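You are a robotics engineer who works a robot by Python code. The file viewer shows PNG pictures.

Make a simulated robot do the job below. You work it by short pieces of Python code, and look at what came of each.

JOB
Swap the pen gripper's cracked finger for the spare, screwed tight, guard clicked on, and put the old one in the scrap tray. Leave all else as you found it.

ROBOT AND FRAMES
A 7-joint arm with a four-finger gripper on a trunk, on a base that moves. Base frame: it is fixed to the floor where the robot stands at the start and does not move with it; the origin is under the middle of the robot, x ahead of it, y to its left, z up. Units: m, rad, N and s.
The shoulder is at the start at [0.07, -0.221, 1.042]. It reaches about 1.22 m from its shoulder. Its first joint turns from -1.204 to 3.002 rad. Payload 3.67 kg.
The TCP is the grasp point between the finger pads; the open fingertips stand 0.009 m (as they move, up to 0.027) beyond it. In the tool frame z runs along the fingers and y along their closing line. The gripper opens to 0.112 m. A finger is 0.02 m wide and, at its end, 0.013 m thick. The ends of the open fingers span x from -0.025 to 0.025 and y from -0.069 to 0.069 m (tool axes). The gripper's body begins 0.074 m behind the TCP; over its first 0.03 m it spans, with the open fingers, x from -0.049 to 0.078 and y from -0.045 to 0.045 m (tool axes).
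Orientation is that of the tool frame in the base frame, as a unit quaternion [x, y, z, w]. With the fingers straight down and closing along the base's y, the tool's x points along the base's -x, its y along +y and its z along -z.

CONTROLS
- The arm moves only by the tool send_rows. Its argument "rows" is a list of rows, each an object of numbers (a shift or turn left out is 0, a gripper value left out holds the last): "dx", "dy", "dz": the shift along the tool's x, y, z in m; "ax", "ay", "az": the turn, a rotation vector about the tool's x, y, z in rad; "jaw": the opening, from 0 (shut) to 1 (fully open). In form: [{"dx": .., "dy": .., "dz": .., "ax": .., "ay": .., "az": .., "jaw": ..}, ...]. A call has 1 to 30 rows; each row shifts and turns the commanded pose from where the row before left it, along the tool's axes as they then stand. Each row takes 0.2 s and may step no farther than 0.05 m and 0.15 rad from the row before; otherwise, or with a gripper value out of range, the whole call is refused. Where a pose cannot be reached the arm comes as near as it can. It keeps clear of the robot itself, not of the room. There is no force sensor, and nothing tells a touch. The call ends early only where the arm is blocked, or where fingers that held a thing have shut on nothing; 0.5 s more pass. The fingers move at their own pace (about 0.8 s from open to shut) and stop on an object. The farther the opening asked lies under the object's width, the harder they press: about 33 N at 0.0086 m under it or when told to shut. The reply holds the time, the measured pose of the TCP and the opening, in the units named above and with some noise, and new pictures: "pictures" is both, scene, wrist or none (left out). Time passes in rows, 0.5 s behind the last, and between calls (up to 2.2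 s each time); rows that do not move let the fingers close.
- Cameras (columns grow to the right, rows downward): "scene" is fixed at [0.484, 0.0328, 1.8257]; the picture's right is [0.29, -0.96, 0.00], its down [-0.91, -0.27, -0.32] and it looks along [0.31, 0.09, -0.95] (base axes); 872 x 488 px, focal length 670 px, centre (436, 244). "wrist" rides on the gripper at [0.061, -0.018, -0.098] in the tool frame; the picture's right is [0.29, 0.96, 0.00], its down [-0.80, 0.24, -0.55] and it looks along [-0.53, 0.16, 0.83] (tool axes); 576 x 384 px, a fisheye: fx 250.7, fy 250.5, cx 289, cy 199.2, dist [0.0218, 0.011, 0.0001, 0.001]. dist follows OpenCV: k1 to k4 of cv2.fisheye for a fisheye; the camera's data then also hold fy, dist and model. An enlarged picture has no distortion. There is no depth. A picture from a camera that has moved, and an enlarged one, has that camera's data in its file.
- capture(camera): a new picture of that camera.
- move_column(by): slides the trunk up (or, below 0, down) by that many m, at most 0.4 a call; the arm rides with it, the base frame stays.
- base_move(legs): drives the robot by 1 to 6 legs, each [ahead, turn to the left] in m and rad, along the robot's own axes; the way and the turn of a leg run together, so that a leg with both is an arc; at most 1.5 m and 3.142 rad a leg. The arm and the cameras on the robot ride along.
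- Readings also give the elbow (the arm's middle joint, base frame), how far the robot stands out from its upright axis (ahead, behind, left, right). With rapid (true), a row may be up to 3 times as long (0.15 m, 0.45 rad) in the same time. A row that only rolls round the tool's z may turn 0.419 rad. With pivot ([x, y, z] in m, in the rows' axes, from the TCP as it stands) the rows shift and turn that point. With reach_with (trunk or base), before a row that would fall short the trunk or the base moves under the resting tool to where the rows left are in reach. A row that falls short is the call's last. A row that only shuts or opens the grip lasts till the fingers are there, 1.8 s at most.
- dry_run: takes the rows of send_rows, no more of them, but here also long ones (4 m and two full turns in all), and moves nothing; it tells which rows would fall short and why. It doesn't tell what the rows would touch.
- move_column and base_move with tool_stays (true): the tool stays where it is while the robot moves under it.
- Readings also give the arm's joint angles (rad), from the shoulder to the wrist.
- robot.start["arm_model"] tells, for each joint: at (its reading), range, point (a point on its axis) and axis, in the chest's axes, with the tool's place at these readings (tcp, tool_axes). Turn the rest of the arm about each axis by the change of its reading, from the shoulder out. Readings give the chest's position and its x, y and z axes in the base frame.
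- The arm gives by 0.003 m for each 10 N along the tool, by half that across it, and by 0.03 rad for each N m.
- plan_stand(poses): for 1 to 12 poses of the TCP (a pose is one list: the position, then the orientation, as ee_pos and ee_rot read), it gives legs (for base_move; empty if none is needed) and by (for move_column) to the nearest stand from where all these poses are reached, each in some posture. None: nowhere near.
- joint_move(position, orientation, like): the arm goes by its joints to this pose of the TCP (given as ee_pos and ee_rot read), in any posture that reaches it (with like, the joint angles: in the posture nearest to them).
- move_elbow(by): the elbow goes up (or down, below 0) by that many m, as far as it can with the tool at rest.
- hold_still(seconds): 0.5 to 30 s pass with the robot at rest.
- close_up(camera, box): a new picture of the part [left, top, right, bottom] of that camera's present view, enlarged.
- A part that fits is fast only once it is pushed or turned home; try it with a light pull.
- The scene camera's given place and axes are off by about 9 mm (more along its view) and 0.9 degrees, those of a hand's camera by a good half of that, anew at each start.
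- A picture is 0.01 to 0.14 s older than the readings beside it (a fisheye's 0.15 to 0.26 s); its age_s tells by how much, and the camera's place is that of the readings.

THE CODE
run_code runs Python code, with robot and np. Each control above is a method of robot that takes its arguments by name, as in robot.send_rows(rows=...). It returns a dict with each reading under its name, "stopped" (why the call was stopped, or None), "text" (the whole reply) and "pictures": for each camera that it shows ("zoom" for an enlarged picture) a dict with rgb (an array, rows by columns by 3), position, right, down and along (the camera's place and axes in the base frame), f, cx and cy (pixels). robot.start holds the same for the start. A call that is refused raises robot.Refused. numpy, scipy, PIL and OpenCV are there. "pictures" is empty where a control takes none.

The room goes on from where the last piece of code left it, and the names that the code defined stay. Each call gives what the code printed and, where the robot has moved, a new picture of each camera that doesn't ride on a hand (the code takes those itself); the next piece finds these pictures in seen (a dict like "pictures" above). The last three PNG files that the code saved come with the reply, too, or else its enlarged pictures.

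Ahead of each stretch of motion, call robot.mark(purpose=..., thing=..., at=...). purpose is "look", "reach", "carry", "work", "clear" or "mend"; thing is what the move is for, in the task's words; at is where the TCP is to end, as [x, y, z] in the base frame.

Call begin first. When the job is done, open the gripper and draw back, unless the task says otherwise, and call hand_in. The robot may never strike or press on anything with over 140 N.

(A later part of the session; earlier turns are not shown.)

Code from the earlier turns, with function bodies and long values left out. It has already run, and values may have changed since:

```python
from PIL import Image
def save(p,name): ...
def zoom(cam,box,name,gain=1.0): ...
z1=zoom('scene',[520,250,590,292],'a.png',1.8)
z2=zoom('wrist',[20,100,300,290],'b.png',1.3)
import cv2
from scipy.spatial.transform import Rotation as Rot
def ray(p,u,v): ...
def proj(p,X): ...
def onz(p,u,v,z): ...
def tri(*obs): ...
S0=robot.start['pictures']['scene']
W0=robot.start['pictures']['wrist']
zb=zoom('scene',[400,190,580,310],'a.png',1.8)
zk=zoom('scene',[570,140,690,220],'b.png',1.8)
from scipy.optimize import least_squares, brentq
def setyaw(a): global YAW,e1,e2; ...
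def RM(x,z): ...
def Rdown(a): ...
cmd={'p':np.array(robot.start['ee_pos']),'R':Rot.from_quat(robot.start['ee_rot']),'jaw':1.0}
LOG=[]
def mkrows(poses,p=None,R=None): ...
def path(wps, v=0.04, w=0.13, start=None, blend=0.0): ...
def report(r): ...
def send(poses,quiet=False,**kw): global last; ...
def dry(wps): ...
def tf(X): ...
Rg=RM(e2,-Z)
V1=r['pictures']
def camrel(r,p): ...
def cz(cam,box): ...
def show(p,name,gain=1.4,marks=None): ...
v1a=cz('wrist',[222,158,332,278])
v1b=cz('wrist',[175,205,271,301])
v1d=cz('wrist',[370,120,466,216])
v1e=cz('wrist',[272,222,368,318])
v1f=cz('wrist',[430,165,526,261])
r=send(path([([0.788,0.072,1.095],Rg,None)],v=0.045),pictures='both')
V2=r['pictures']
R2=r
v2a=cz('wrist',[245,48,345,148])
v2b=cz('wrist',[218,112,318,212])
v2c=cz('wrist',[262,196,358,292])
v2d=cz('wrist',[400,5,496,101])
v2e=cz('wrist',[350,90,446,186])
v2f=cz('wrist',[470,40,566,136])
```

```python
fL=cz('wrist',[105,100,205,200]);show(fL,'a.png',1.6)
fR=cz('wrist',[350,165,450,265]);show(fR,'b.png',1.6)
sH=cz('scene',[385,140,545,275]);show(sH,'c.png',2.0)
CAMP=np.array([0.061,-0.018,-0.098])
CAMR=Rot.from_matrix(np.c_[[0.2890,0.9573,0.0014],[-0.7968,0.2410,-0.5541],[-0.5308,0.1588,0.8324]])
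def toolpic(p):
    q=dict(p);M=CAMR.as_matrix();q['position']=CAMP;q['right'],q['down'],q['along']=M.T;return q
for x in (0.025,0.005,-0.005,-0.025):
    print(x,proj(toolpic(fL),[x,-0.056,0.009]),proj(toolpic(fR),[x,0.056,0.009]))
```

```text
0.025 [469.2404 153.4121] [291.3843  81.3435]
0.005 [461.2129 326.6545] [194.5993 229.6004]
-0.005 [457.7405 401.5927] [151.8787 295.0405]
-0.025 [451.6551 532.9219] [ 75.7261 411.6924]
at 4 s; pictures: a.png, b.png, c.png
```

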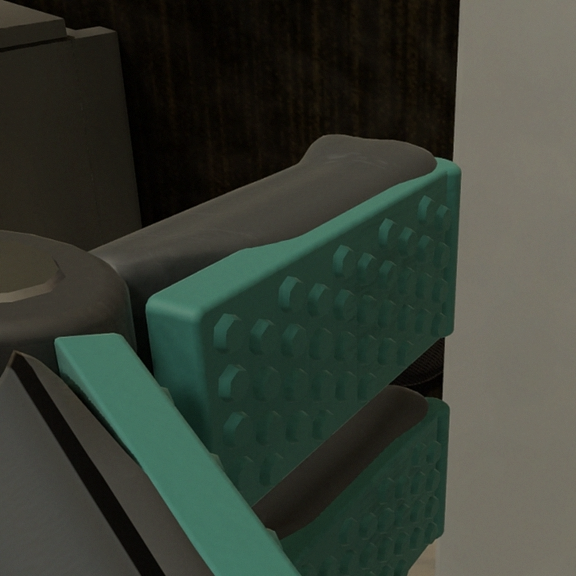

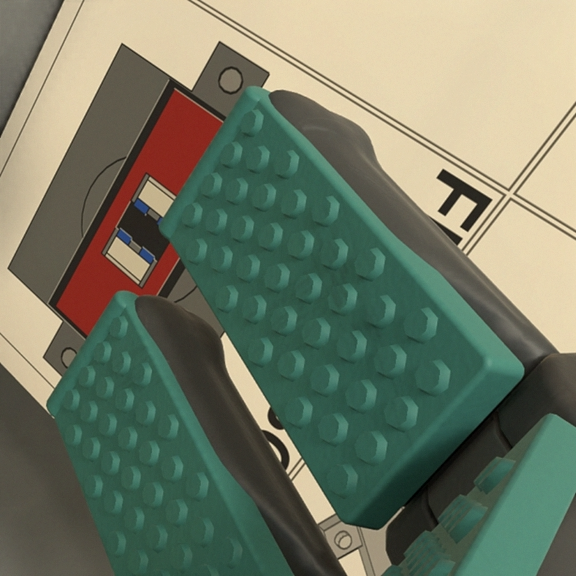

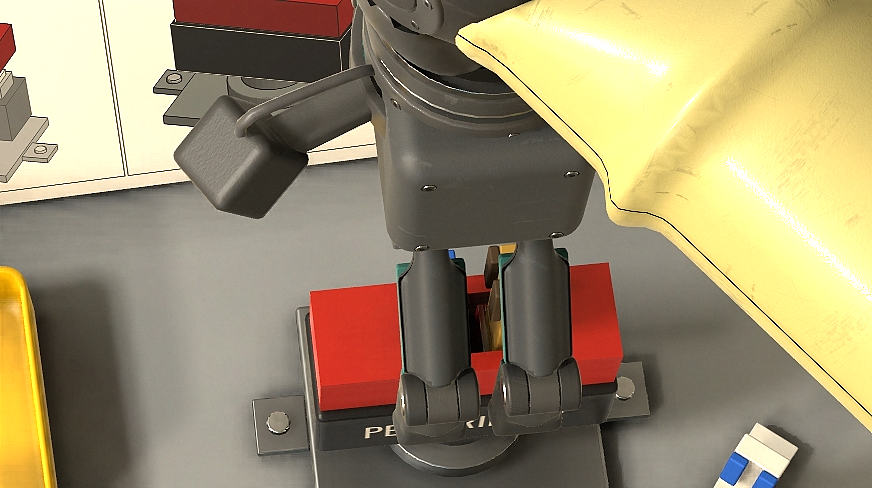

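```python
sA=cz('scene',[275,110,400,200]);sB=cz('scene',[440,100,570,180]);sS=z1
OBS={}
def ob(n,*a):
    OBS.setdefault(n,[]).extend(a)
ob('p4TL',(sA,88,85),(v1f,213,198),(v2f,555,110))
ob('p4bL',(sA,283,365),(v1d,261,293),(v2d,324,50))
ob('p4bR',(sA,535,387),(v1d,75,393),(v2d,133,319))
ob('x1245',(sA,603,20),(v2d,416,480))
ob('p5bL',(sA,734,280),(v2d,102,505),(v2e,452,18))
ob('p5bR',(sB,91,408),(v1e,334,95),(v2e,205,318))
ob('faL',(sB,242,276),(v1e,307,237),(v2e,226,495),(fR,231,80))
ob('faR',(sB,670,223),(v1e,123,390))
ob('frBR',(sB,712,407),(v1e,46,277),(v2c,446,118))
ob('shBR',(sB,744,424),(v1e,27,275),(v2c,423,127))
ob('x2356',(sB,175,11),(v1e,453,419),(fR,511,194))
ob('div',(sB,196,473),(v1e,256,86),(v2e,107,365))
ob('frBL',(v1d,263,155),(v2f,189,226))
ob('shBL',(v1d,271,124),(v2f,190,207),(z2,483,368),(S0,287,204))
ob('gFL',(zb,202,231),(v1a,316,237),(v2a,293,194))
ob('gBL',(zb,193,125),(v1a,413,299),(v2a,488,259))
ob('gFR',(zb,544,196),(v1a,106,452),(v2b,281,393))
ob('gBR',(zb,528,92),(v2b,461,440))
ob('gFLb',(zb,205,258),(v1a,316,181),(v2a,288,178))
ob('boltL',(zb,157,271),(v1a,384,81),(v2a,373,109))
ob('tabF',(zb,134,307),(v1a,377,40),(v2a,341,48))
ob('tabB',(zb,128,246),(v1a,425,76),(v2a,431,80))
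ob('wFL',(zb,310,200),(v1a,262,323),(v2a,272,401))
ob('wBL',(zb,302,134),(v1a,321,358),(v2a,384,437))
ob('key5',(zk,414,303),(v1b,362,464),(v2c,166,347))
ob('spHole',(v1b,302,159),(v2b,192,416))
ob('spA',(sS,421,81),(v1b,336,177),(v2b,243,428))
ob('spB',(sS,555,162),(v2b,190,460))
FOBS=[(fL,461,168,1,1,-1),(fL,453,333,1,0,-1),(fL,450,403,-1,0,-1),(fL,443,532,-1,1,-1),(fR,246,89,1,1,1),(fR,158,224,1,0,1),(fR,115,293,-1,0,1),(fR,46,404,-1,1,1)]
def isscene(p): return p['position'][2]>1.7
def vkey(p): return tuple(np.round(p['position'],4))
def camR(p): return Rot.from_matrix(np.c_[p['right'],p['down'],p['along']])
def adj(p,x,dv=None):
    R=camR(p);pos=p['position']+R.apply(x[:3]);R=R*Rot.from_rotvec(x[3:6])
    if dv is not None: pos=pos+dv[:3];R=Rot.from_rotvec(dv[3:])*R
    q=dict(p);q['position']=pos;q['right'],q['down'],q['along']=R.as_matrix().T;return q
CAL={'w':np.zeros(6),'s':np.zeros(6),'v':{}}
def cal(p): return adj(p,CAL['s']) if isscene(p) else adj(p,CAL['w'],CAL['v'].get(vkey(p)))
def caltool(p): return adj(toolpic(p),CAL['w'])
LEVEL=[['gFL','gBL','gFR','gBR','wFL','wBL'],['tabF','tabB'],['spA','spB','spHole'],['shBL','shBR'],['frBL','frBR','div']]
def BA(verbose=True):
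    global PT
    names=list(OBS);views=sorted({vkey(o[0]) for n in names for o in OBS[n] if not isscene(o[0])})
    X0=np.array([tri(*[(cal(o[0]),o[1],o[2]) for o in OBS[n]])[0] for n in names])
    nv=len(views);pics={id(o[0]):o[0] for n in names for o in OBS[n]}
    def f(x,det=False):
        w,s,fp=x[:6],x[6:12],x[12:16];dv=x[16:16+6*nv].reshape(-1,6);X=x[16+6*nv:].reshape(-1,3)
        cp={k:(adj(p,s) if isscene(p) else adj(p,w,dv[views.index(vkey(p))])) for k,p in pics.items()}
        res=[];D={}
        for n,P in zip(names,X):
            e=[proj(cp[id(p)],P)-[u,v] for p,u,v in OBS[n]];D[n]=np.round(e,1).tolist();res+=[np.ravel(e)/1.0]
        e=[proj(adj(toolpic(p),w),[sx*((0.0247+fp[0]) if k else (0.005+fp[1])),sy*(0.0563+fp[2]),0.009+fp[3]])-[u,v] for p,u,v,sx,k,sy in FOBS];D['fing']=np.round(e,1).tolist()
        res+=[np.ravel(e)/2.0,fp/0.0007,w/np.r_[[0.004]*3,[0.007]*3],s/np.r_[[0.009]*3,[0.012]*3],(dv/np.r_[[0.0006]*3,[0.0015]*3]).ravel()]
        for g in LEVEL:
            zz=np.array([X[names.index(n)][2] for n in g]);res.append((zz-zz.mean())/0.0002)
        return D if det else np.concatenate(res)
    sol=least_squares(f,np.r_[CAL['w'],CAL['s'],np.zeros(4+6*nv),X0.ravel()],loss='soft_l1',f_scale=2,x_scale=0.001)
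    x=sol.x;CAL['w'],CAL['s']=x[:6],x[6:12];CAL['v']=dict(zip(views,x[16:16+6*nv].reshape(-1,6)));PT=dict(zip(names,x[16+6*nv:].reshape(-1,3)))
    sd=np.sqrt(np.diag(np.linalg.inv(sol.jac.T@sol.jac)))
    print('cost',sol.cost,'w',x[:6]*1e3,'sd',sd[:6]*1e3,'\ns',x[6:12]*1e3,'fp',x[12:16]*1e3,'ptsd',sd[-3:]*1e3)
    for k,v in CAL['v'].items():print(np.array(k),(v*1e3).round(2))
    D=f(x,True)
    if verbose:
        for n in names:print(n,PT[n],D[n])
        print(D['fing'])
BA()
```

```text
cost 43.90704602595878 w [ 2.2807  0.227  -4.4834  0.9378  3.7819 -0.4576] sd [0.5364 0.4987 1.4503 2.2532 3.4821 1.582 ] 
s [-2.3298 -1.1996 29.928   2.6397 15.3911  0.6966] fp [ 0.1048  0.1386 -0.031   0.0201] ptsd [1.5935 1.6985 2.44  ]
[0.3143 0.3658 1.2939] [ 0.14 -0.13  0.16 -0.37 -0.92 -0.37]
[0.6039 0.2044 1.2227] [-0.61  0.5   0.08  2.5  -0.13  6.51]
[0.7461 0.121  1.1902] [ 0.4  -0.37 -0.18 -0.83  1.01 -3.44]
p4TL [0.8659 0.3688 0.9759] [[0.3, 0.2], [1.2, 0.3], [-0.5, -0.2]]
p4bL [0.8372 0.3198 0.8974] [[-0.2, -0.1], [-0.3, 0.0], [0.1, -0.0]]
p4bR [0.8568 0.2565 0.8822] [[-0.6, -0.4], [0.3, 0.5], [-1.4, -0.1]]
x1245 [0.9211 0.25   0.9767] [[-0.2, 0.1], [0.0, 0.2]]
p5bL [0.8926 0.2094 0.906 ] [[-0.5, 0.5], [0.4, -0.1], [-0.0, 0.6]]
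p5bR [0.9175 0.1304 0.8865] [[-0.2, 0.2], [0.4, -0.0], [-0.1, 0.4]]
faL [0.9489 0.1024 0.9136] [[0.4, 0.7], [0.3, 0.0], [0.6, -0.2], [0.1, 0.2]]
faR [0.9927 0.007  0.914 ] [[0.2, 0.3], [0.5, 0.2]]
frBR [ 0.9727 -0.017   0.8657] [[0.4, 0.3], [0.4, 1.2], [0.0, -0.9]]
shBR [ 0.9734 -0.0262  0.8602] [[0.6, -0.1], [1.4, 0.7], [-0.7, -1.1]]
x2356 [0.977  0.1304 0.9767] [[0.8, 0.8], [0.5, -0.2], [0.6, 0.0]]
div [0.9178 0.1025 0.8658] [[0.0, -0.7], [-0.4, -1.8], [-0.1, 0.3]]
frBL [0.8073 0.3411 0.8657] [[-0.9, 0.4], [1.3, -0.8]]
shBL [0.8008 0.3479 0.8602] [[-0.0, -0.1], [0.1, -0.2], [-1.0, 1.1], [0.4, -0.1]]
gFL [0.767  0.1104 0.9579] [[2.6, -0.6], [-1.1, -0.8], [0.8, -0.7]]
gBL [0.8011 0.1248 0.9578] [[-0.9, -0.5], [0.0, -0.2], [-0.4, 0.3]]
gFR [0.8101 0.0074 0.9578] [[0.1, 1.1], [-0.3, 0.9], [0.6, -0.3]]
gBR [0.8445 0.0217 0.9578] [[-0.3, -0.5], [-0.3, 0.1]]
gFLb [0.767  0.1101 0.9285] [[-0.4, 0.7], [-0.5, 0.3], [0.5, 0.1]]
boltL [0.7781 0.1307 0.8627] [[-0.4, 0.4], [0.1, 0.2], [0.1, 0.2]]
tabF [0.7642 0.1351 0.859 ] [[-0.3, -0.4], [-0.6, 0.1], [0.0, -0.1]]
tabB [0.7852 0.144  0.8591] [[-0.7, 0.7], [0.5, 0.0], [-0.1, 0.6]]
wFL [0.7871 0.0806 0.9579] [[-0.4, -0.5], [-0.5, -0.7], [0.1, 0.3]]
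wBL [0.8084 0.0894 0.9578] [[-0.4, -0.2], [0.3, 0.4], [-0.4, 0.0]]
key5 [ 0.9636 -0.1346  0.8764] [[-0.1, -0.1], [-0.0, -0.4], [-0.0, 0.4]]
spHole [ 0.8207 -0.0615  0.8629] [[-0.2, -0.5], [0.3, 0.2]]
spA [ 0.8337 -0.0555  0.8629] [[0.3, -0.5], [0.1, -1.2], [-0.5, -0.3]]
spB [ 0.8282 -0.0741  0.8628] [[-0.2, -0.5], [-1.3, 0.1]]
[[-0.6, 0.5], [0.1, -1.7], [-0.3, 2.4], [1.1, -1.8], [-0.1, -1.8], [-0.8, 3.5], [1.1, -0.4], [-0.3, 0.1]]
at 4 s; pictures: 040_zoom.png, 041_zoom.png
```

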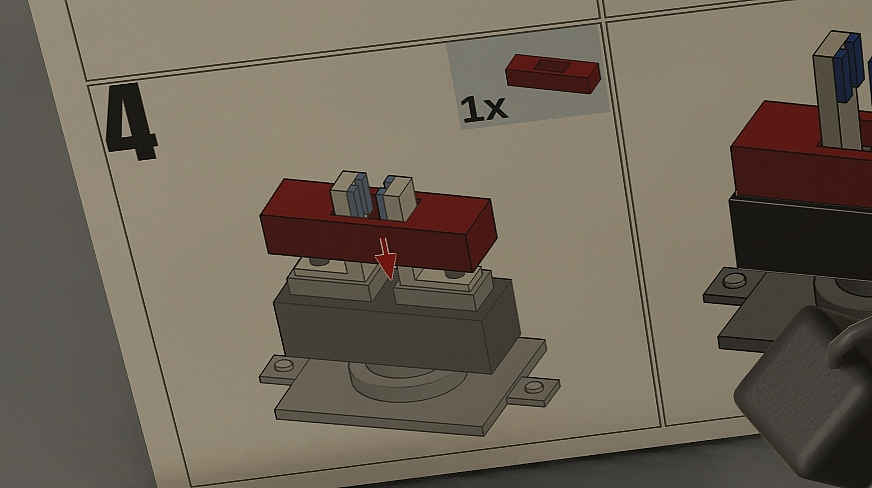

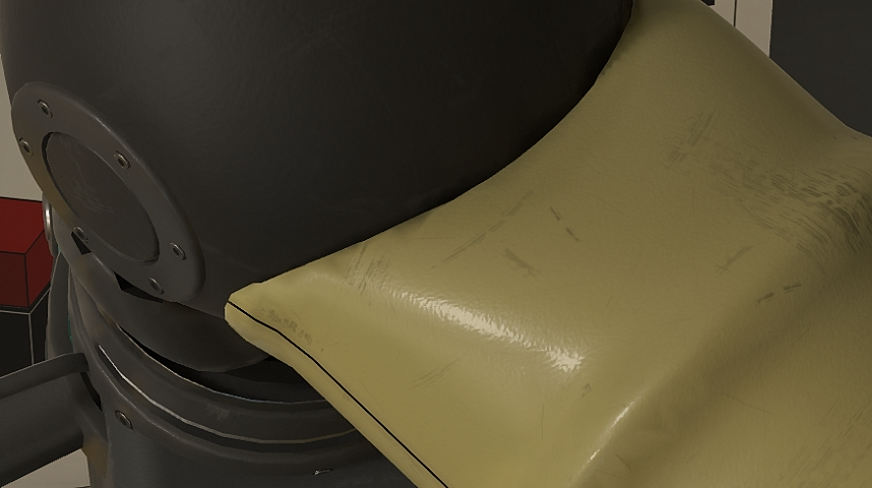

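```python
AM=robot.start['arm_model']
def FK(q,chest=None,axes=None,full=False):
    R=np.eye(3);t=np.zeros(3);pts=[]
    for a,p,q0,qi in zip(AM['axis'],AM['point'],AM['at'],q):
        a=np.array(a)/np.linalg.norm(a);p=np.array(p);pts.append(R@p+t)
        Ri=Rot.from_rotvec(a*(qi-q0)).as_matrix();t=R@(p-Ri@p)+t;R=R@Ri
    A=np.eye(3) if axes is None else np.array(axes).T
    c=np.array([0.0004,0,1.0427]) if chest is None else np.array(chest)
    P=A@(R@np.array(AM['tcp'])+t)+c;Q=Rot.from_matrix(A@R@np.array(AM['tool_axes']).T)
    return (P,Q,np.array(pts)@A.T+c) if full else (P,Q)
def fkr(r): return FK(r['joint angles'],r['chest position'],r['chest axes'])
def picpose(p):
    R=camR(p)*CAMR.inv();return p['position']-R.apply(CAMP),R
for (c,r),p in zip([({'p':np.array(robot.start['ee_pos']),'R':Rot.from_quat([0,1,0,0])},robot.start)]+LOG,[W0,V1['wrist'],V2['wrist']]):
    for n,(P,Q) in dict(fk=fkr(r),read=(np.array(r['ee_pos']),Rot.from_quat(r['ee_rot'])),pic=picpose(p)).items():
        print(n,((P-c['p'])*1e3).round(1),((Q*c['R'].inv()).as_rotvec()*1e3).round(1))
    print()
```

```text
fk [-0.5  0.7 -0.2] [0.3 0.3 0.4]
read [0. 0. 0.] [0. 0. 0.]
pic [ 0.1 -1.8 -1.6] [-0.   0.9 -2.2]

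fk [-0.5 -1.1  1.4] [ 3.2  2.3 -0.9]
read [-1.1  0.3  0.2] [ 5.2  2.1 -0.5]
pic [-0.7 -0.   0.2] [ 4.5  0.8 -0.3]

fk [-1.2  0.5 -0.3] [0.5 0.4 3.6]
read [-1.1 -1.1 -2.8] [0.  0.  2.5]
pic [-1.6 -0.1 -2.8] [0.4 0.6 3.9]
at 4 s; pictures: none, as the robot has not moved
```

```python
VPRI={}
def regview(p,r,c=None,free=True):
    # best guess of the true tool pose for this picture -> prior for its correction
    L=[fkr(r),(np.array(r['ee_pos']),Rot.from_quat(r['ee_rot'])),picpose(p)];wp=[1,1,1];wr=[1,1,1]
    if c is not None and free:L.append((c['p'],c['R']));wp.append(1.5);wr.append(0.3)
    P=np.average([l[0] for l in L],0,wp);Q=Rot.concatenate([l[1] for l in L]).mean(weights=wr)
    VPRI[vkey(p)]=np.r_[P+Q.apply(CAMP)-p['position'],(Q*CAMR*camR(p).inv()).as_rotvec()]
    CAL['v'].setdefault(vkey(p),VPRI[vkey(p)])
    return P,Q
regview(W0,robot.start);regview(V1['wrist'],LOG[0][1],LOG[0][0]);regview(V2['wrist'],LOG[1][1],LOG[1][0])
import inspect
SV=np.r_[[0.0007]*3,[0.003]*3]
def BA(verbose=True):
    global PT
    names=list(OBS);views=sorted({vkey(o[0]) for n in names for o in OBS[n] if not isscene(o[0])})
    X0=np.array([tri(*[(cal(o[0]),o[1],o[2]) for o in OBS[n]])[0] for n in names])
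    nv=len(views);pics={id(o[0]):o[0] for n in names for o in OBS[n]};pri=np.array([VPRI.get(v,np.zeros(6)) for v in views])
    def f(x,det=False):
        w,s,fp=x[:6],x[6:12],x[12:16];dv=x[16:16+6*nv].reshape(-1,6);X=x[16+6*nv:].reshape(-1,3)
        cp={k:(adj(p,s) if isscene(p) else adj(p,w,dv[views.index(vkey(p))])) for k,p in pics.items()}
        res=[];D={}
        for n,P in zip(names,X):
            e=[proj(cp[id(p)],P)-[u,v] for p,u,v in OBS[n]];res+=[np.ravel(e)/1.0]
            if det:D[n]=np.round(e,1).tolist()
        tp={id(p):adj(toolpic(p),w) for p in (fL,fR)}
        e=[proj(tp[id(p)],[sx*((0.0247+fp[0]) if k else (0.005+fp[1])),sy*(0.0563+fp[2]),0.009+fp[3]])-[u,v] for p,u,v,sx,k,sy in FOBS];D['fing']=np.round(e,1).tolist()
        res+=[np.ravel(e)/2.0,fp/0.0007,w/np.r_[[0.003]*3,[0.006]*3],s/np.r_[0.006,0.006,0.015,[0.012]*3],((dv-pri)/SV).ravel()]
        for g in LEVEL:
            zz=np.array([X[names.index(n)][2] for n in g]);res.append((zz-zz.mean())/0.0002)
        return D if det else np.concatenate(res)
    sol=least_squares(f,np.r_[CAL['w'],CAL['s'],np.zeros(4),np.ravel([CAL['v'].get(v,np.zeros(6)) for v in views]),X0.ravel()],loss='soft_l1',f_scale=3,x_scale=0.001,max_nfev=25)
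    x=sol.x;CAL['w'],CAL['s']=x[:6],x[6:12];CAL['v'].update(zip(views,x[16:16+6*nv].reshape(-1,6)));PT=dict(zip(names,x[16+6*nv:].reshape(-1,3)))
    sd=np.sqrt(np.diag(np.linalg.inv(sol.jac.T@sol.jac)))
    print('cost',sol.cost,'w',x[:6]*1e3,'sd',sd[:6]*1e3,'\ns',x[6:12]*1e3,'fp',x[12:16]*1e3,'ptsd',sd[-3:]*1e3)
    for k,q in zip(views,pri):print(np.array(k),((CAL['v'][k]-q)*1e3).round(2))
    D=f(x,True)
    for n in names:
        if verbose is True or np.abs(D[n]).max()>3 or (verbose and n in verbose):print(n,PT[n],D[n])
BA(['gFL','gBL','gFR','gBR','gFLb','tabF','shBL','shBR'])
```

```text
cost 37.451100612273294 w [ 2.3359  0.1396 -4.0377  0.8229  3.3488 -0.2827] sd [0.5171 0.5167 1.3959 2.5707 3.3613 1.5064] 
s [-0.6652 -2.0596 30.3645  2.3664 13.6848  2.1961] fp [ 0.0402  0.1326 -0.1872  0.1304] ptsd [1.7333 1.8909 2.5665]
[0.3143 0.3658 1.2939] [ 0.14 -0.23  0.17 -1.93 -2.71 -2.04]
[0.6039 0.2044 1.2227] [-0.56  0.5   0.54  4.39 -1.41  6.11]
[0.7461 0.121  1.1902] [ 0.37 -0.28 -0.68  0.08  2.74 -3.65]
shBR [ 0.9731 -0.026   0.8611] [[0.6, -0.0], [1.1, 0.7], [-0.6, -1.0]]
shBL [0.8014 0.3479 0.8611] [[0.1, -0.1], [0.0, -0.2], [-1.1, 0.6], [0.4, -0.1]]
gFL [0.7675 0.1105 0.9583] [[2.3, -0.5], [-0.8, -0.8], [0.8, -0.7]]
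gBL [0.8017 0.1248 0.9582] [[-1.0, -0.5], [0.3, -0.2], [-0.6, 0.4]]
gFR [0.8104 0.0074 0.9582] [[0.2, 1.1], [-0.2, 1.0], [0.6, -0.4]]
gBR [0.8448 0.0217 0.9582] [[-0.3, -0.6], [-0.4, 0.0]]
gFLb [0.7675 0.1102 0.929 ] [[-0.6, 0.8], [-0.4, 0.3], [0.4, 0.2]]
tabF [0.7645 0.1352 0.8598] [[-0.3, -0.4], [-0.6, 0.1], [0.0, -0.1]]
at 4 s; pictures: none, as the robot has not moved
```

```python
robot.mark(purpose='reach',thing='guard',at=[0.806,0.066,0.960])
r=send(path([([0.804,0.0665,1.005],Rg,0.62)],v=0.03),pictures='both')
V3=r['pictures'];R3=r;regview(V3['wrist'],r,cmd);save(V3['wrist'],'a.png')
v3a=cz('wrist',[255,25,375,145]);show(v3a,'b.png',1.6)
v3b=cz('wrist',[200,165,320,265]);show(v3b,'c.png',1.6)
```

```text
t 5.0 stop None pos [0.8052, 0.0666, 1.004] dp mm [ 1.2  0.1 -1. ] da mrad [ 1.7 -1.1  2.5] gap 0.0692 q [1.958, 0.29, 1.354, 1.403, 1.951, 1.539, -0.904]
at 5 s; pictures: scene, a.png, b.png, c.png
```

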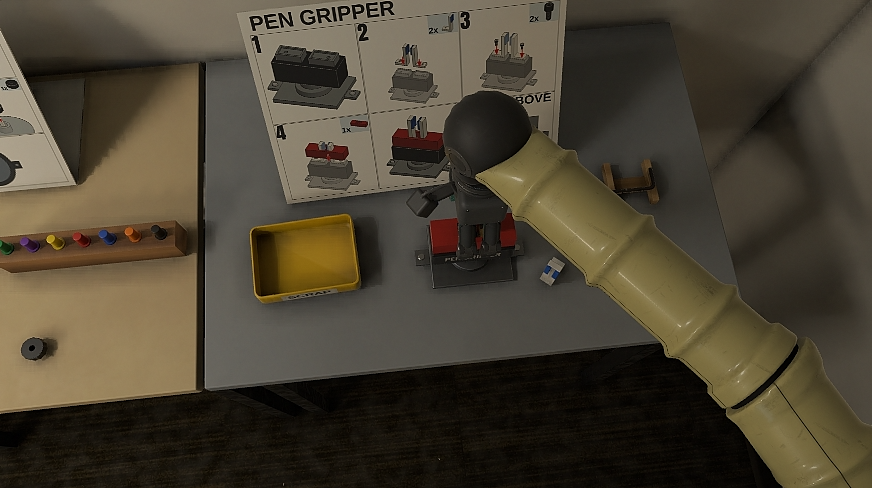

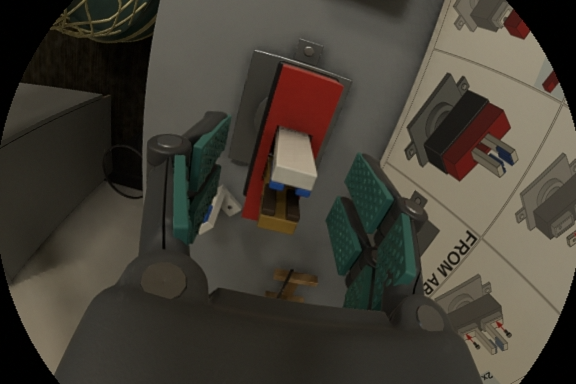

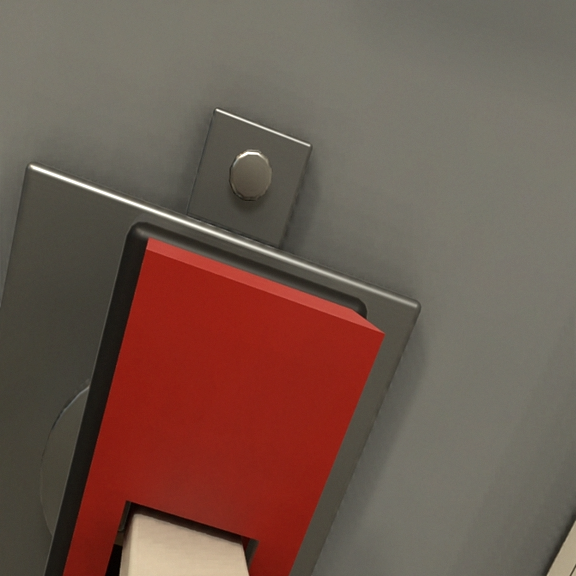

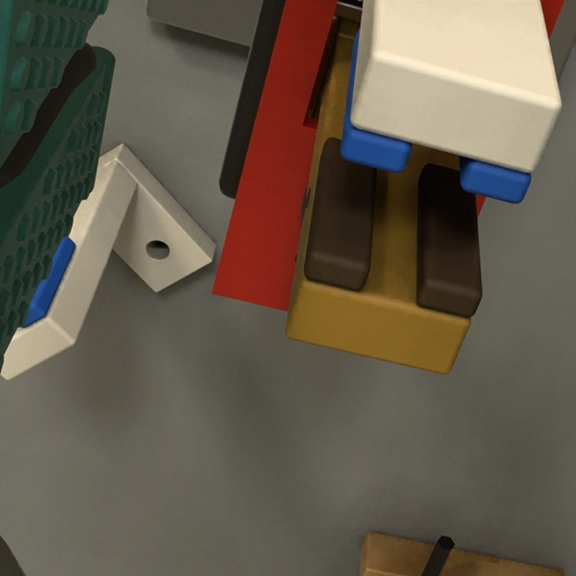

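```python
v3c=cz('wrist',[385,135,485,235]);show(v3c,'a.png',1.4)
v3d=cz('wrist',[425,5,545,115]);show(v3d,'b.png',1.4)
sH3=cz('scene',[385,160,545,295]);show(sH3,'c.png',2.0)
for z in (v3c,v3d):
    print({n:proj(cal(z),X).round(0).tolist() for n,X in PT.items() if (np.abs(proj(cal(z),X)-288)<288).all()})
```

```text
{'p5bR': [132.0, 162.0], 'faL': [157.0, 371.0], 'x2356': [542.0, 550.0], 'div': [7.0, 208.0]}
{'p4bL': [405.0, 111.0], 'p4bR': [198.0, 370.0], 'x1245': [497.0, 483.0], 'p5bL': [169.0, 513.0], 'frBL': [350.0, 15.0]}
at 5 s; pictures: a.png, b.png, c.png
```

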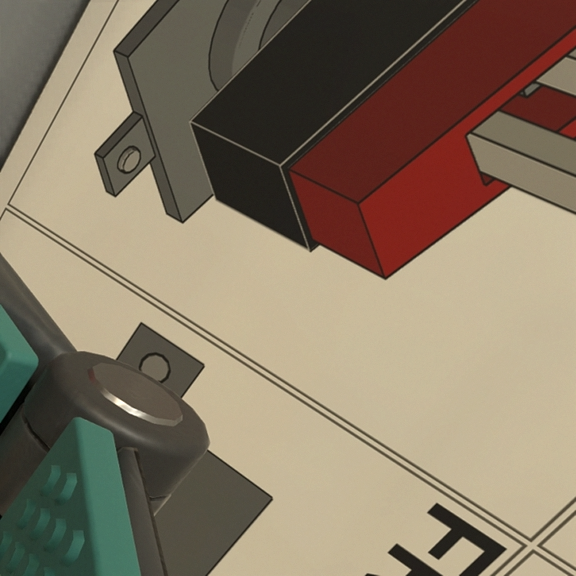

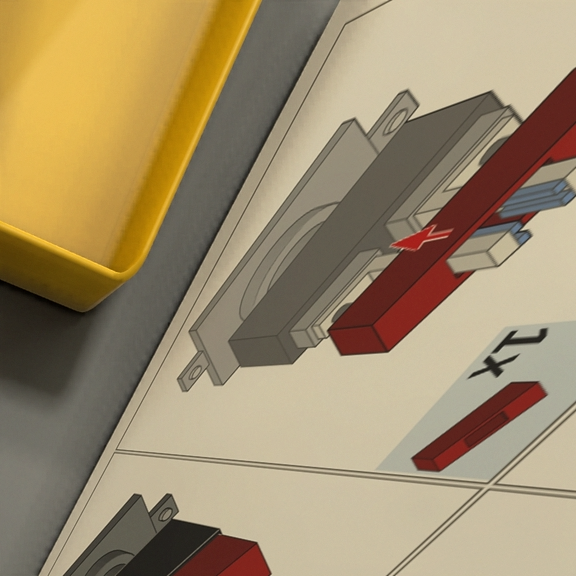

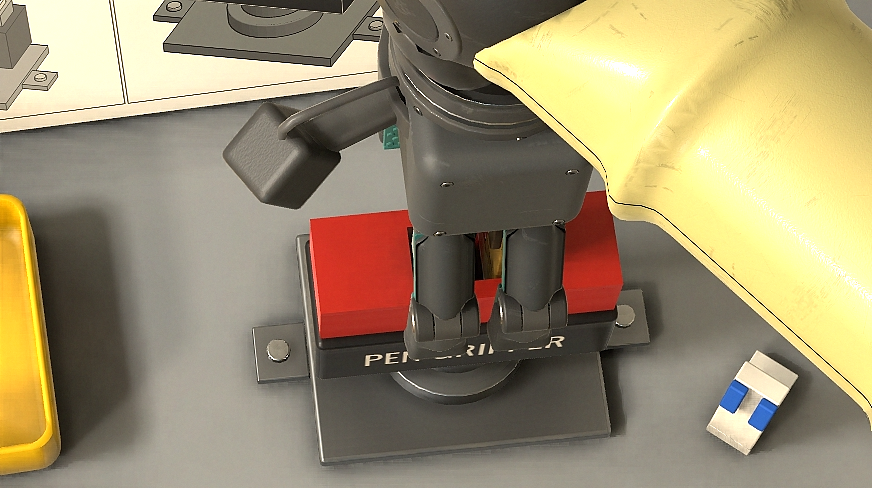

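```python
ob('p5bR',(v3c,131,159));ob('faL',(v3c,155,368));ob('x2356',(v3c,533,544));ob('div',(v3c,7,207))
ob('p4bL',(v3d,398,119));ob('p4bR',(v3d,196,372));ob('x1245',(v3d,488,485));ob('p5bL',(v3d,167,514));ob('frBL',(v3d,345,24))
ob('gFL',(v3a,146,250));ob('gBL',(v3a,384,334));ob('gFLb',(v3a,148,237));ob('boltL',(v3a,251,176));ob('tabF',(v3a,215,109));ob('tabB',(v3a,313,145));ob('wFL',(v3a,127,501));ob('wBL',(v3a,258,541))
ob('gFR',(v3b,212,294));ob('spHole',(v3b,157,250));ob('spA',(v3b,213,261));ob('spB',(v3b,156,292))
ob('spC',(v3b,122,143),(v2b,162,314),(v1b,305,85),(sS,258,334))
ob('wFR',(v3b,302,125),(v2b,364,239),(zb,434,188))
BA()
def toolpose(p):
    q=adj(p,np.zeros(6),CAL['v'].get(vkey(p)));return picpose(q)
P,Q=toolpose(V3['wrist']);print(P,(Q*cmd['R'].inv()).as_rotvec())
for n in ('gFL','gBL','gFR','gBR','gFLb'):print(n,Q.inv().apply(PT[n]-P))
```

```text
cost 49.07440100904518 w [ 2.1704  0.0881 -4.0022  0.4842  4.4328 -0.0329] sd [0.4603 0.4891 1.3909 2.2367 2.9897 1.4849] 
s [-0.2945 -1.1485 25.7386  3.4328 13.8355  1.9907] fp [ 0.0329  0.1322 -0.199   0.1294] ptsd [0.892  0.9649 1.8126]
[0.3143 0.3658 1.2939] [ 0.08 -0.15  0.09 -1.23 -1.48 -1.31]
[0.6039 0.2044 1.2227] [-0.77  0.48  0.44  4.91 -0.52  6.68]
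[0.7461 0.121  1.1902] [ 0.97 -0.8  -1.41  0.78  2.07 -3.39]
[0.765  0.1154 1.1007] [-0.27  0.42  0.72 -2.31 -0.79 -1.31]
p4TL [0.8684 0.3703 0.9744] [[0.2, 0.2], [1.0, 0.4], [-0.5, -0.2]]
p4bL [0.8396 0.3214 0.8949] [[-0.3, -0.2], [-0.3, -0.2], [-0.2, 0.4], [0.2, -0.2]]
p4bR [0.8591 0.2573 0.88  ] [[-0.6, -0.4], [0.3, 0.6], [-1.3, -0.3], [-0.0, 0.2]]
x1245 [0.9239 0.2506 0.975 ] [[-0.3, 0.3], [0.1, -0.1], [0.0, 0.7]]
p5bL [0.8951 0.2098 0.9039] [[-0.3, 0.5], [0.4, -0.1], [0.0, 0.5], [-0.1, -0.1]]
p5bR [0.9201 0.1304 0.884 ] [[-0.6, 0.3], [0.6, -0.3], [0.2, -0.2], [-0.4, 1.2]]
faL [0.9517 0.102  0.9113] [[0.5, 0.7], [0.1, 0.2], [0.7, -0.3], [0.2, 0.2], [-0.1, -0.1]]
faR [0.9958 0.0059 0.9115] [[0.1, 0.2], [0.3, 0.1]]
frBR [ 0.9756 -0.0181  0.863 ] [[0.4, 0.2], [0.1, 1.3], [0.1, -1.0]]
shBR [ 0.9762 -0.0274  0.8576] [[0.6, -0.1], [1.0, 1.0], [-0.7, -1.2]]
x2356 [0.9802 0.13   0.9747] [[1.1, 0.6], [0.4, -0.5], [0.4, -0.2], [0.3, 0.2]]
div [0.9205 0.1022 0.8631] [[0.2, -0.8], [-0.6, -1.8], [0.0, 0.2], [0.1, 0.0]]
frBL [0.8096 0.3429 0.863 ] [[-0.8, 0.4], [1.3, -0.5], [-0.2, -0.2]]
shBL [0.8028 0.3497 0.8576] [[0.0, -0.1], [0.1, -0.1], [-0.7, 0.3], [0.3, -0.1]]
gFL [0.7685 0.1101 0.956 ] [[2.6, -0.6], [-0.9, -0.8], [0.7, -0.9], [0.1, 0.0]]
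gBL [0.8029 0.1245 0.9559] [[-0.6, -0.5], [0.1, 0.0], [-0.6, 0.7], [0.1, -0.4]]
gFR [0.8118 0.0063 0.9559] [[0.2, 0.9], [-0.5, 1.3], [0.4, 0.0], [0.1, -0.6]]
gBR [0.8464 0.0207 0.9559] [[-0.4, -0.5], [-0.4, 0.1]]
gFLb [0.7684 0.1099 0.9266] [[-0.7, 0.7], [-0.3, 0.4], [0.3, -0.7], [0.0, 0.8]]
boltL [0.78   0.1307 0.8596] [[-0.1, 0.3], [0.4, 0.1], [0.6, 0.6], [-0.6, -0.4]]
tabF [0.7657 0.1351 0.8561] [[0.1, -0.3], [-0.6, 0.0], [-0.1, 0.3], [0.3, -0.5]]
tabB [0.787  0.1441 0.8561] [[-0.6, 0.5], [0.8, -0.0], [0.5, 0.8], [-0.8, -0.2]]
wFL [0.7887 0.08   0.9559] [[-0.3, -0.5], [-0.4, -0.5], [-0.1, 0.4], [0.1, -0.2]]
wBL [0.8102 0.0889 0.9559] [[-0.3, -0.1], [0.3, 0.4], [-0.7, -0.1], [0.2, 0.1]]
key5 [ 0.9663 -0.1366  0.8735] [[-0.1, -0.2], [-0.4, -0.4], [0.1, 0.2]]
spHole [ 0.8225 -0.0631  0.8598] [[-0.7, -0.6], [0.2, 0.3], [0.4, -0.2]]
spA [ 0.8357 -0.0569  0.8598] [[0.4, -0.9], [0.2, -1.4], [-0.0, -0.6], [-1.1, -0.1]]
spB [ 0.83   -0.0756  0.8597] [[-0.2, -0.3], [-1.1, -0.3], [0.2, 0.6]]
spC [ 0.7993 -0.0454  0.8528] [[0.2, 1.0], [0.1, -0.3], [0.5, 0.3], [-0.2, 0.5]]
wFR [0.8042 0.0421 0.9563] [[0.2, -0.7], [-0.5, 1.2], [-0.7, -0.1]]
[0.8048 0.0668 1.0049] [-0.0018 -0.0016  0.0016]
gFL [ 0.054  -0.0167  0.0488]
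gBL [0.054  0.0206 0.0489]
gFR [-0.0584 -0.017   0.0491]
gBR [-0.0585  0.0205  0.0492]
gFLb [ 0.054  -0.0169  0.0781]
at 5 s; pictures: none, as the robot has not moved
```

```python
T=0.852;C=np.array([0.8074,0.0654,T])
def ctri(*o): return tri(*[(cal(p),u,v) for p,u,v in o])
X=ctri((zb,320,139),(v1a,249,455),(v2b,444,144),(v3b,368,52));print(X,tf(X[0]))
pG=np.array([0.8072,0.0654,0.957])
robot.mark(purpose='reach',thing='guard',at=pG.tolist())
r=send(path([(pG,Rg,None)],v=0.02)+[[pG,Rg,0.0]],pictures='both')
V4=r['pictures'];R4=r;regview(V4['wrist'],r,cmd);save(V4['wrist'],'a.png')
v4a=cz('wrist',[255,10,395,130]);show(v4a,'b.png',1.6)
v4b=cz('wrist',[205,110,375,280]);show(v4b,'c.png',1.6)
```

```text
(array([0.7907, 0.0789, 1.0086]), array([0.0008, 0.0007, 0.0011, 0.0004])) [-0.0102  0.0189  0.1566]
t 6.9 stop None pos [0.8074, 0.0669, 0.9557] dp mm [ 0.2  1.5 -1.3] da mrad [-2.8 -0.6 -4.7] gap 0.0385 q [1.918, 0.295, 1.326, 1.429, 1.918, 1.487, -0.885]
at 7 s; pictures: scene, a.png, b.png, c.png
```

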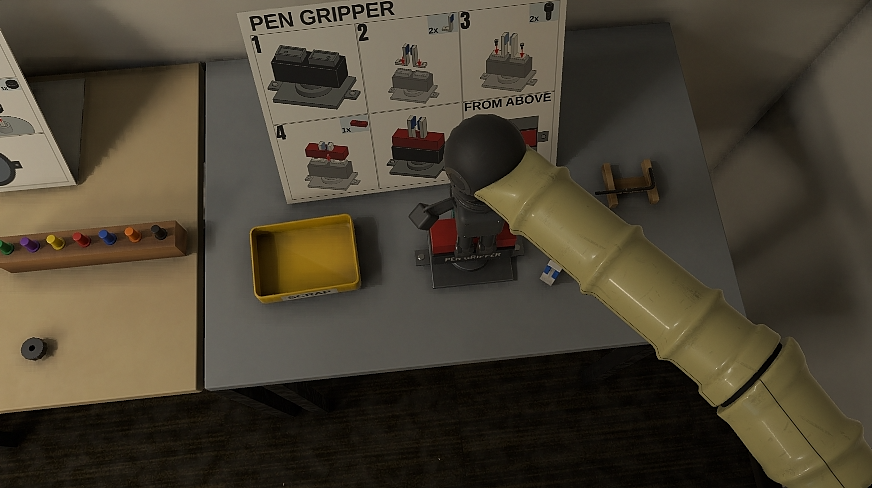

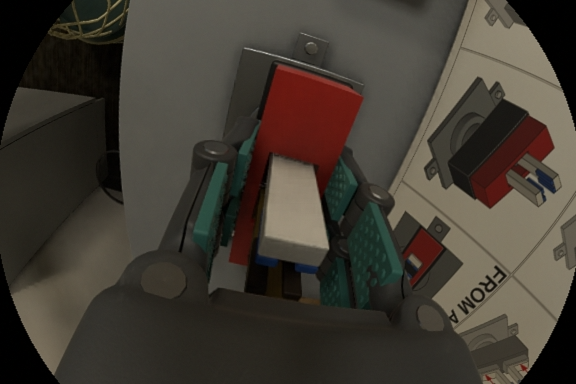

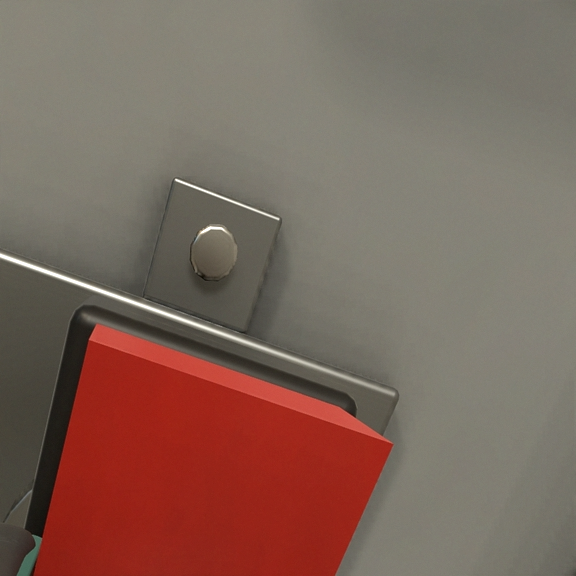

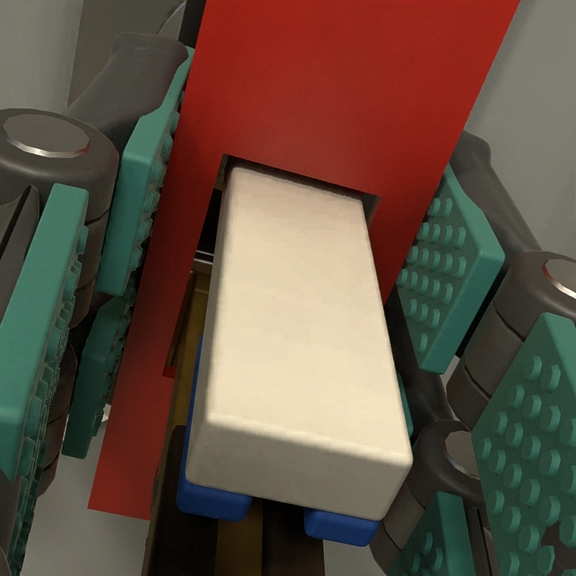

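```python
ob('gFL',(v4a,90,339));ob('gBL',(v4a,393,444));ob('gFLb',(v4a,96,323));ob('boltL',(v4a,214,254));ob('tabF',(v4a,174,178));ob('tabB',(v4a,282,218));ob('wFL',(v4b,222,153));ob('wBL',(v4b,381,196));ob('gFR',(v4b,88,509));ob('wFR',(v4b,162,376))
robot.mark(purpose='work',thing='guard',at=(pG+[0,0,0.03]).tolist())
r=send(path([(pG+[0,0,0.012],Rg,None,0.004),(pG+[0,0,0.03],Rg,None,0.009)]),pictures='both')
save(r['pictures']['wrist'],'a.png')
z=cz('wrist',[255,10,395,130]);show(z,'b.png',1.6)
```

```text
t 8.9 stop None pos [0.8068, 0.0662, 0.9866] dp mm [-0.4  0.8 -0.4] da mrad [-1.7  1.1 -4.7] gap 0.038 q [1.946, 0.293, 1.342, 1.412, 1.943, 1.52, -0.895]
at 9 s; pictures: scene, a.png, b.png
```

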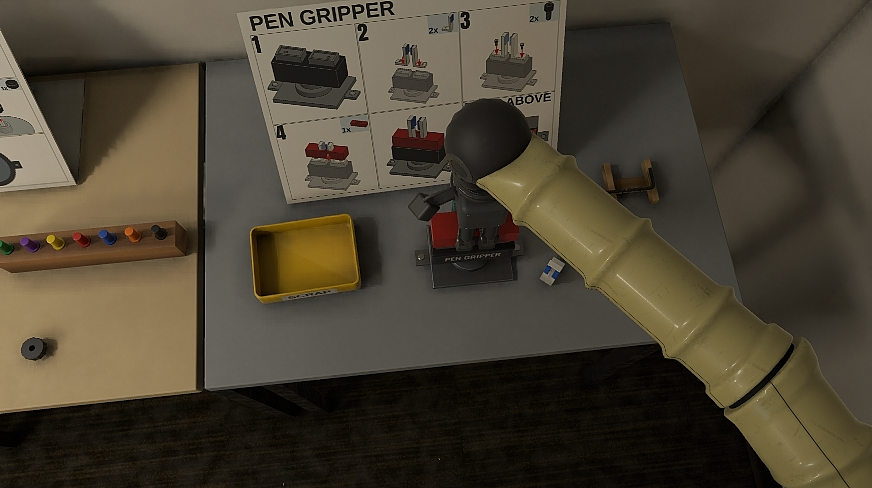

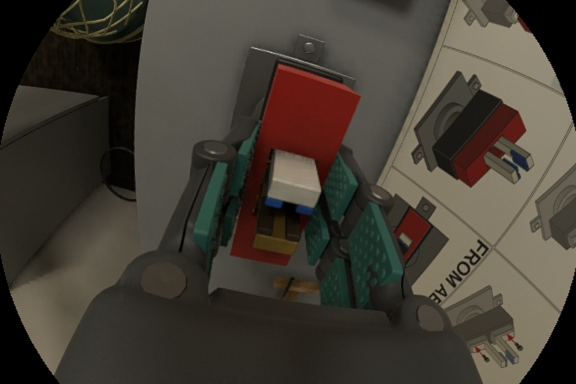

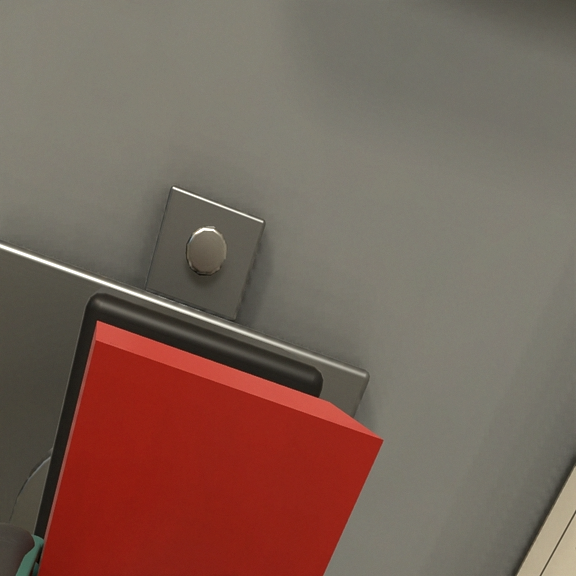

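```python
v5a=z;regview(z,r,cmd)
ob('boltL',(v5a,207,252));ob('tabF',(v5a,171,186));ob('tabB',(v5a,266,221))
BA(['gFL','gBL','gFR','gBR','gFLb','tabF','spC','spA','key5'])
cS=cal(S0)
for n,(u,v,z_) in dict(t1=(250,228,T+.03),t2=(351,213,T+.03),t3=(361,286,T+.03),t4=(256,302,T+.03),tabFR=(749,330,T),tabFL=(205,388,T)).items(): print(n,tf(onz(cS,u,v,z_)))
print(tf(onz(cal(zb),205,401,T)),tf(PT['spC']))
```

```text
cost 54.42498446804491 w [ 2.0664  0.0915 -4.0057  0.5409  5.1235  0.113 ] sd [0.4315 0.4761 1.3883 2.0667 2.8011 1.474 ] 
s [ 0.2481 -1.1969 25.7145  3.3493 12.9849  1.2415] fp [ 0.0312  0.1322 -0.1935  0.1305] ptsd [0.6784 0.7968 1.5728]
[0.3143 0.3658 1.2939] [ 0.07 -0.14  0.09 -1.19 -1.38 -1.27]
[0.6039 0.2044 1.2227] [-0.88  0.56  0.4   4.72 -0.19  7.34]
[0.7461 0.121  1.1902] [ 1.04 -0.62 -1.5   0.72  2.74 -2.74]
[0.765  0.1154 1.1007] [-0.2   0.65  0.62 -2.38 -0.08 -0.66]
[0.7662 0.114  1.0852] [ 0.2  -0.2  -0.15 -0.93 -0.87 -0.29]
[0.7671 0.1163 1.0531] [-0.23 -0.22  0.35  1.22 -1.14 -1.23]
gFL [0.7685 0.1104 0.9558] [[2.4, -0.7], [-0.7, -0.9], [1.1, -1.0], [0.5, -0.2], [-0.6, 0.3]]
gBL [0.8029 0.1247 0.9557] [[-0.4, -0.6], [0.0, 0.1], [-0.6, 1.1], [0.0, 0.1], [0.1, -0.7]]
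gFR [0.8119 0.0065 0.9557] [[0.2, 0.8], [-0.4, 1.4], [0.6, 0.1], [0.3, -0.5], [-0.4, -0.2]]
gBR [0.8465 0.021  0.9557] [[-0.4, -0.5], [-0.4, 0.1]]
gFLb [0.7683 0.1102 0.9265] [[-0.8, 0.7], [-0.3, 0.4], [0.4, -0.8], [0.1, 0.7], [-0.1, 0.2]]
tabF [0.7655 0.1353 0.8562] [[0.1, -0.1], [-0.8, 0.1], [-0.4, 0.0], [-0.1, -0.8], [0.2, 0.1], [0.8, 0.3]]
key5 [ 0.9665 -0.1362  0.8732] [[-0.1, -0.2], [-0.4, -0.4], [0.1, 0.2]]
spA [ 0.8358 -0.0566  0.8596] [[0.4, -0.9], [0.2, -1.4], [-0.0, -0.6], [-1.1, -0.1]]
spC [ 0.7993 -0.0451  0.8526] [[0.2, 1.0], [0.2, -0.3], [0.5, 0.3], [-0.2, 0.5]]
t1 [0.0624 0.3154 0.03  ]
t2 [0.0707 0.1677 0.03  ]
t3 [-0.0417  0.1612  0.03  ]
t4 [-0.0495  0.3092  0.03  ]
tabFR [-0.1575 -0.3877  0.    ]
tabFL [-0.1568  0.3892  0.    ]
[-0.0483  0.0587  0.    ] [-0.0501 -0.0989  0.0006]
at 9 s; pictures: none, as the robot has not moved
```

```python
def W(a,b,z): return np.r_[(C+a*e1+b*e2)[:2],z]
pGd=W(-0.103,0.065,0.8835)
robot.mark(purpose='carry',thing='guard',at=pGd.tolist())
r=send(path([(pG+[0,0,0.097],Rg,None,0.025),(W(-0.03,0.015,1.06),Rg,None),(W(-0.085,0.05,1.03),Rg,None),(W(-0.103,0.065,0.97),Rg,None),(pGd+[0,0,0.012],Rg,None,0.03),(pGd,Rg,None,0.005)]),pictures='both')
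save(r['pictures']['wrist'],'a.png')
s6=cz('scene',[420,195,540,275]);show(s6,'b.png',2.0)
z=cz('wrist',[255,10,395,130]);show(z,'c.png',1.6)
```

```text
t 12.0 stop None pos [0.6871, 0.0863, 0.8868] dp mm [-0.2  0.7  3.3] da mrad [-3.9 -9.4 -2. ] gap 0.038 q [1.915, 0.344, 1.286, 1.766, 1.85, 1.356, -0.62]
at 12 s; pictures: scene, a.png, b.png, c.png
```

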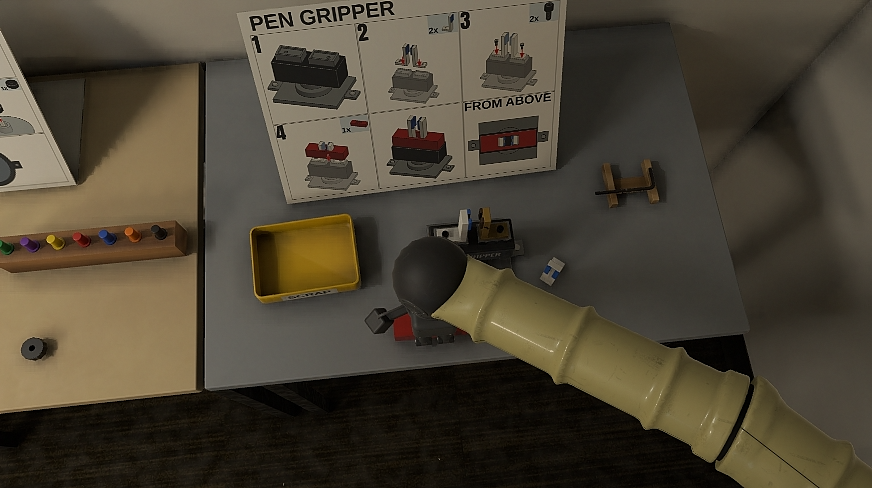

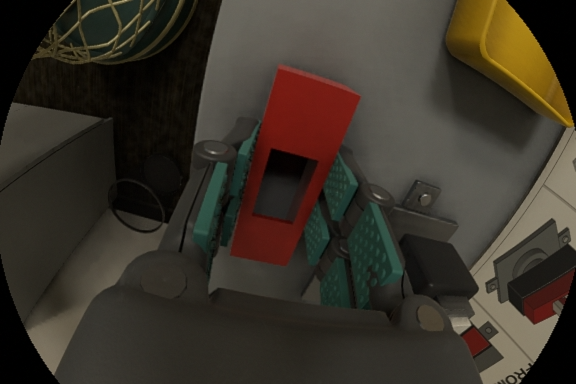

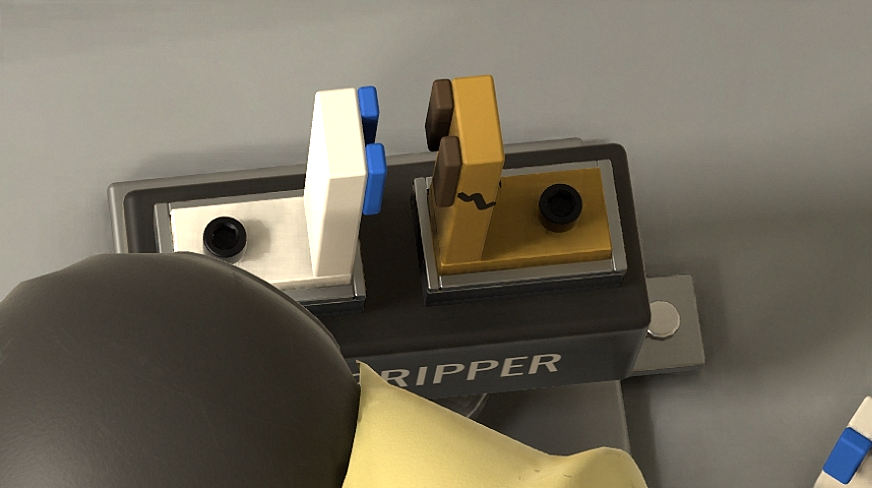

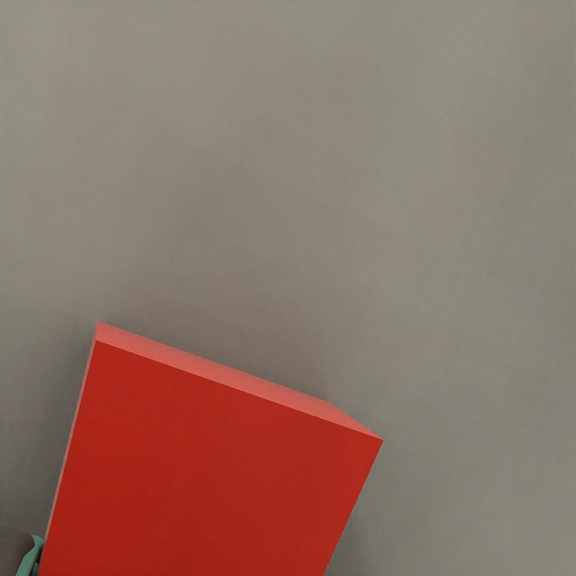

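```python
R6=r;print(fkr(r)[0],picpose(z)[0]);regview(z,r,cmd,free=False)
def stack(cam,box,n=4):
    L=[cz(cam,box) for i in range(n)];p=dict(L[0]);p['rgb']=np.mean([l['rgb'] for l in L],0);return p
def crop(p,u0,v0,u1,v1,s=4):
    q=dict(p);a=np.asarray(p['rgb'],np.float32)[v0:v1,u0:u1]
    q['rgb']=cv2.resize(a,None,fx=s,fy=s,interpolation=cv2.INTER_CUBIC);q['f']=p['f']*s;q['cx']=(p['cx']-u0+.5)*s-.5;q['cy']=(p['cy']-v0+.5)*s-.5;return q
def showg(p,name,g=0.55,top=160,lines=None,cp=None):
    a=(np.clip(np.asarray(p['rgb'],float)/top,0,1)**g*255).astype(np.uint8).copy()
    if lines is not None:
        cp=cal(p) if cp is None else cp
        for L in lines:
            uv=np.array([proj(cp,X) for X in L]);cv2.polylines(a,[np.round(uv*16).astype(np.int32)],False,(0,255,0),1,cv2.LINE_AA,4)
    Image.fromarray(a).save(name)
s6=stack('scene',[420,195,540,275],6)
s6a=crop(s6,505,165,615,255,7);showg(s6a,'a.png',0.7,50)
s6b=crop(s6,170,195,280,285,7);showg(s6b,'b.png',0.7,50)
v6a=cz('wrist',[385,165,505,295]);showg(v6a,'c.png',0.8,200)
```

```text
[0.6882 0.0864 0.8882] [0.6877 0.0869 0.8863]
at 12 s; pictures: a.png, b.png, c.png
```

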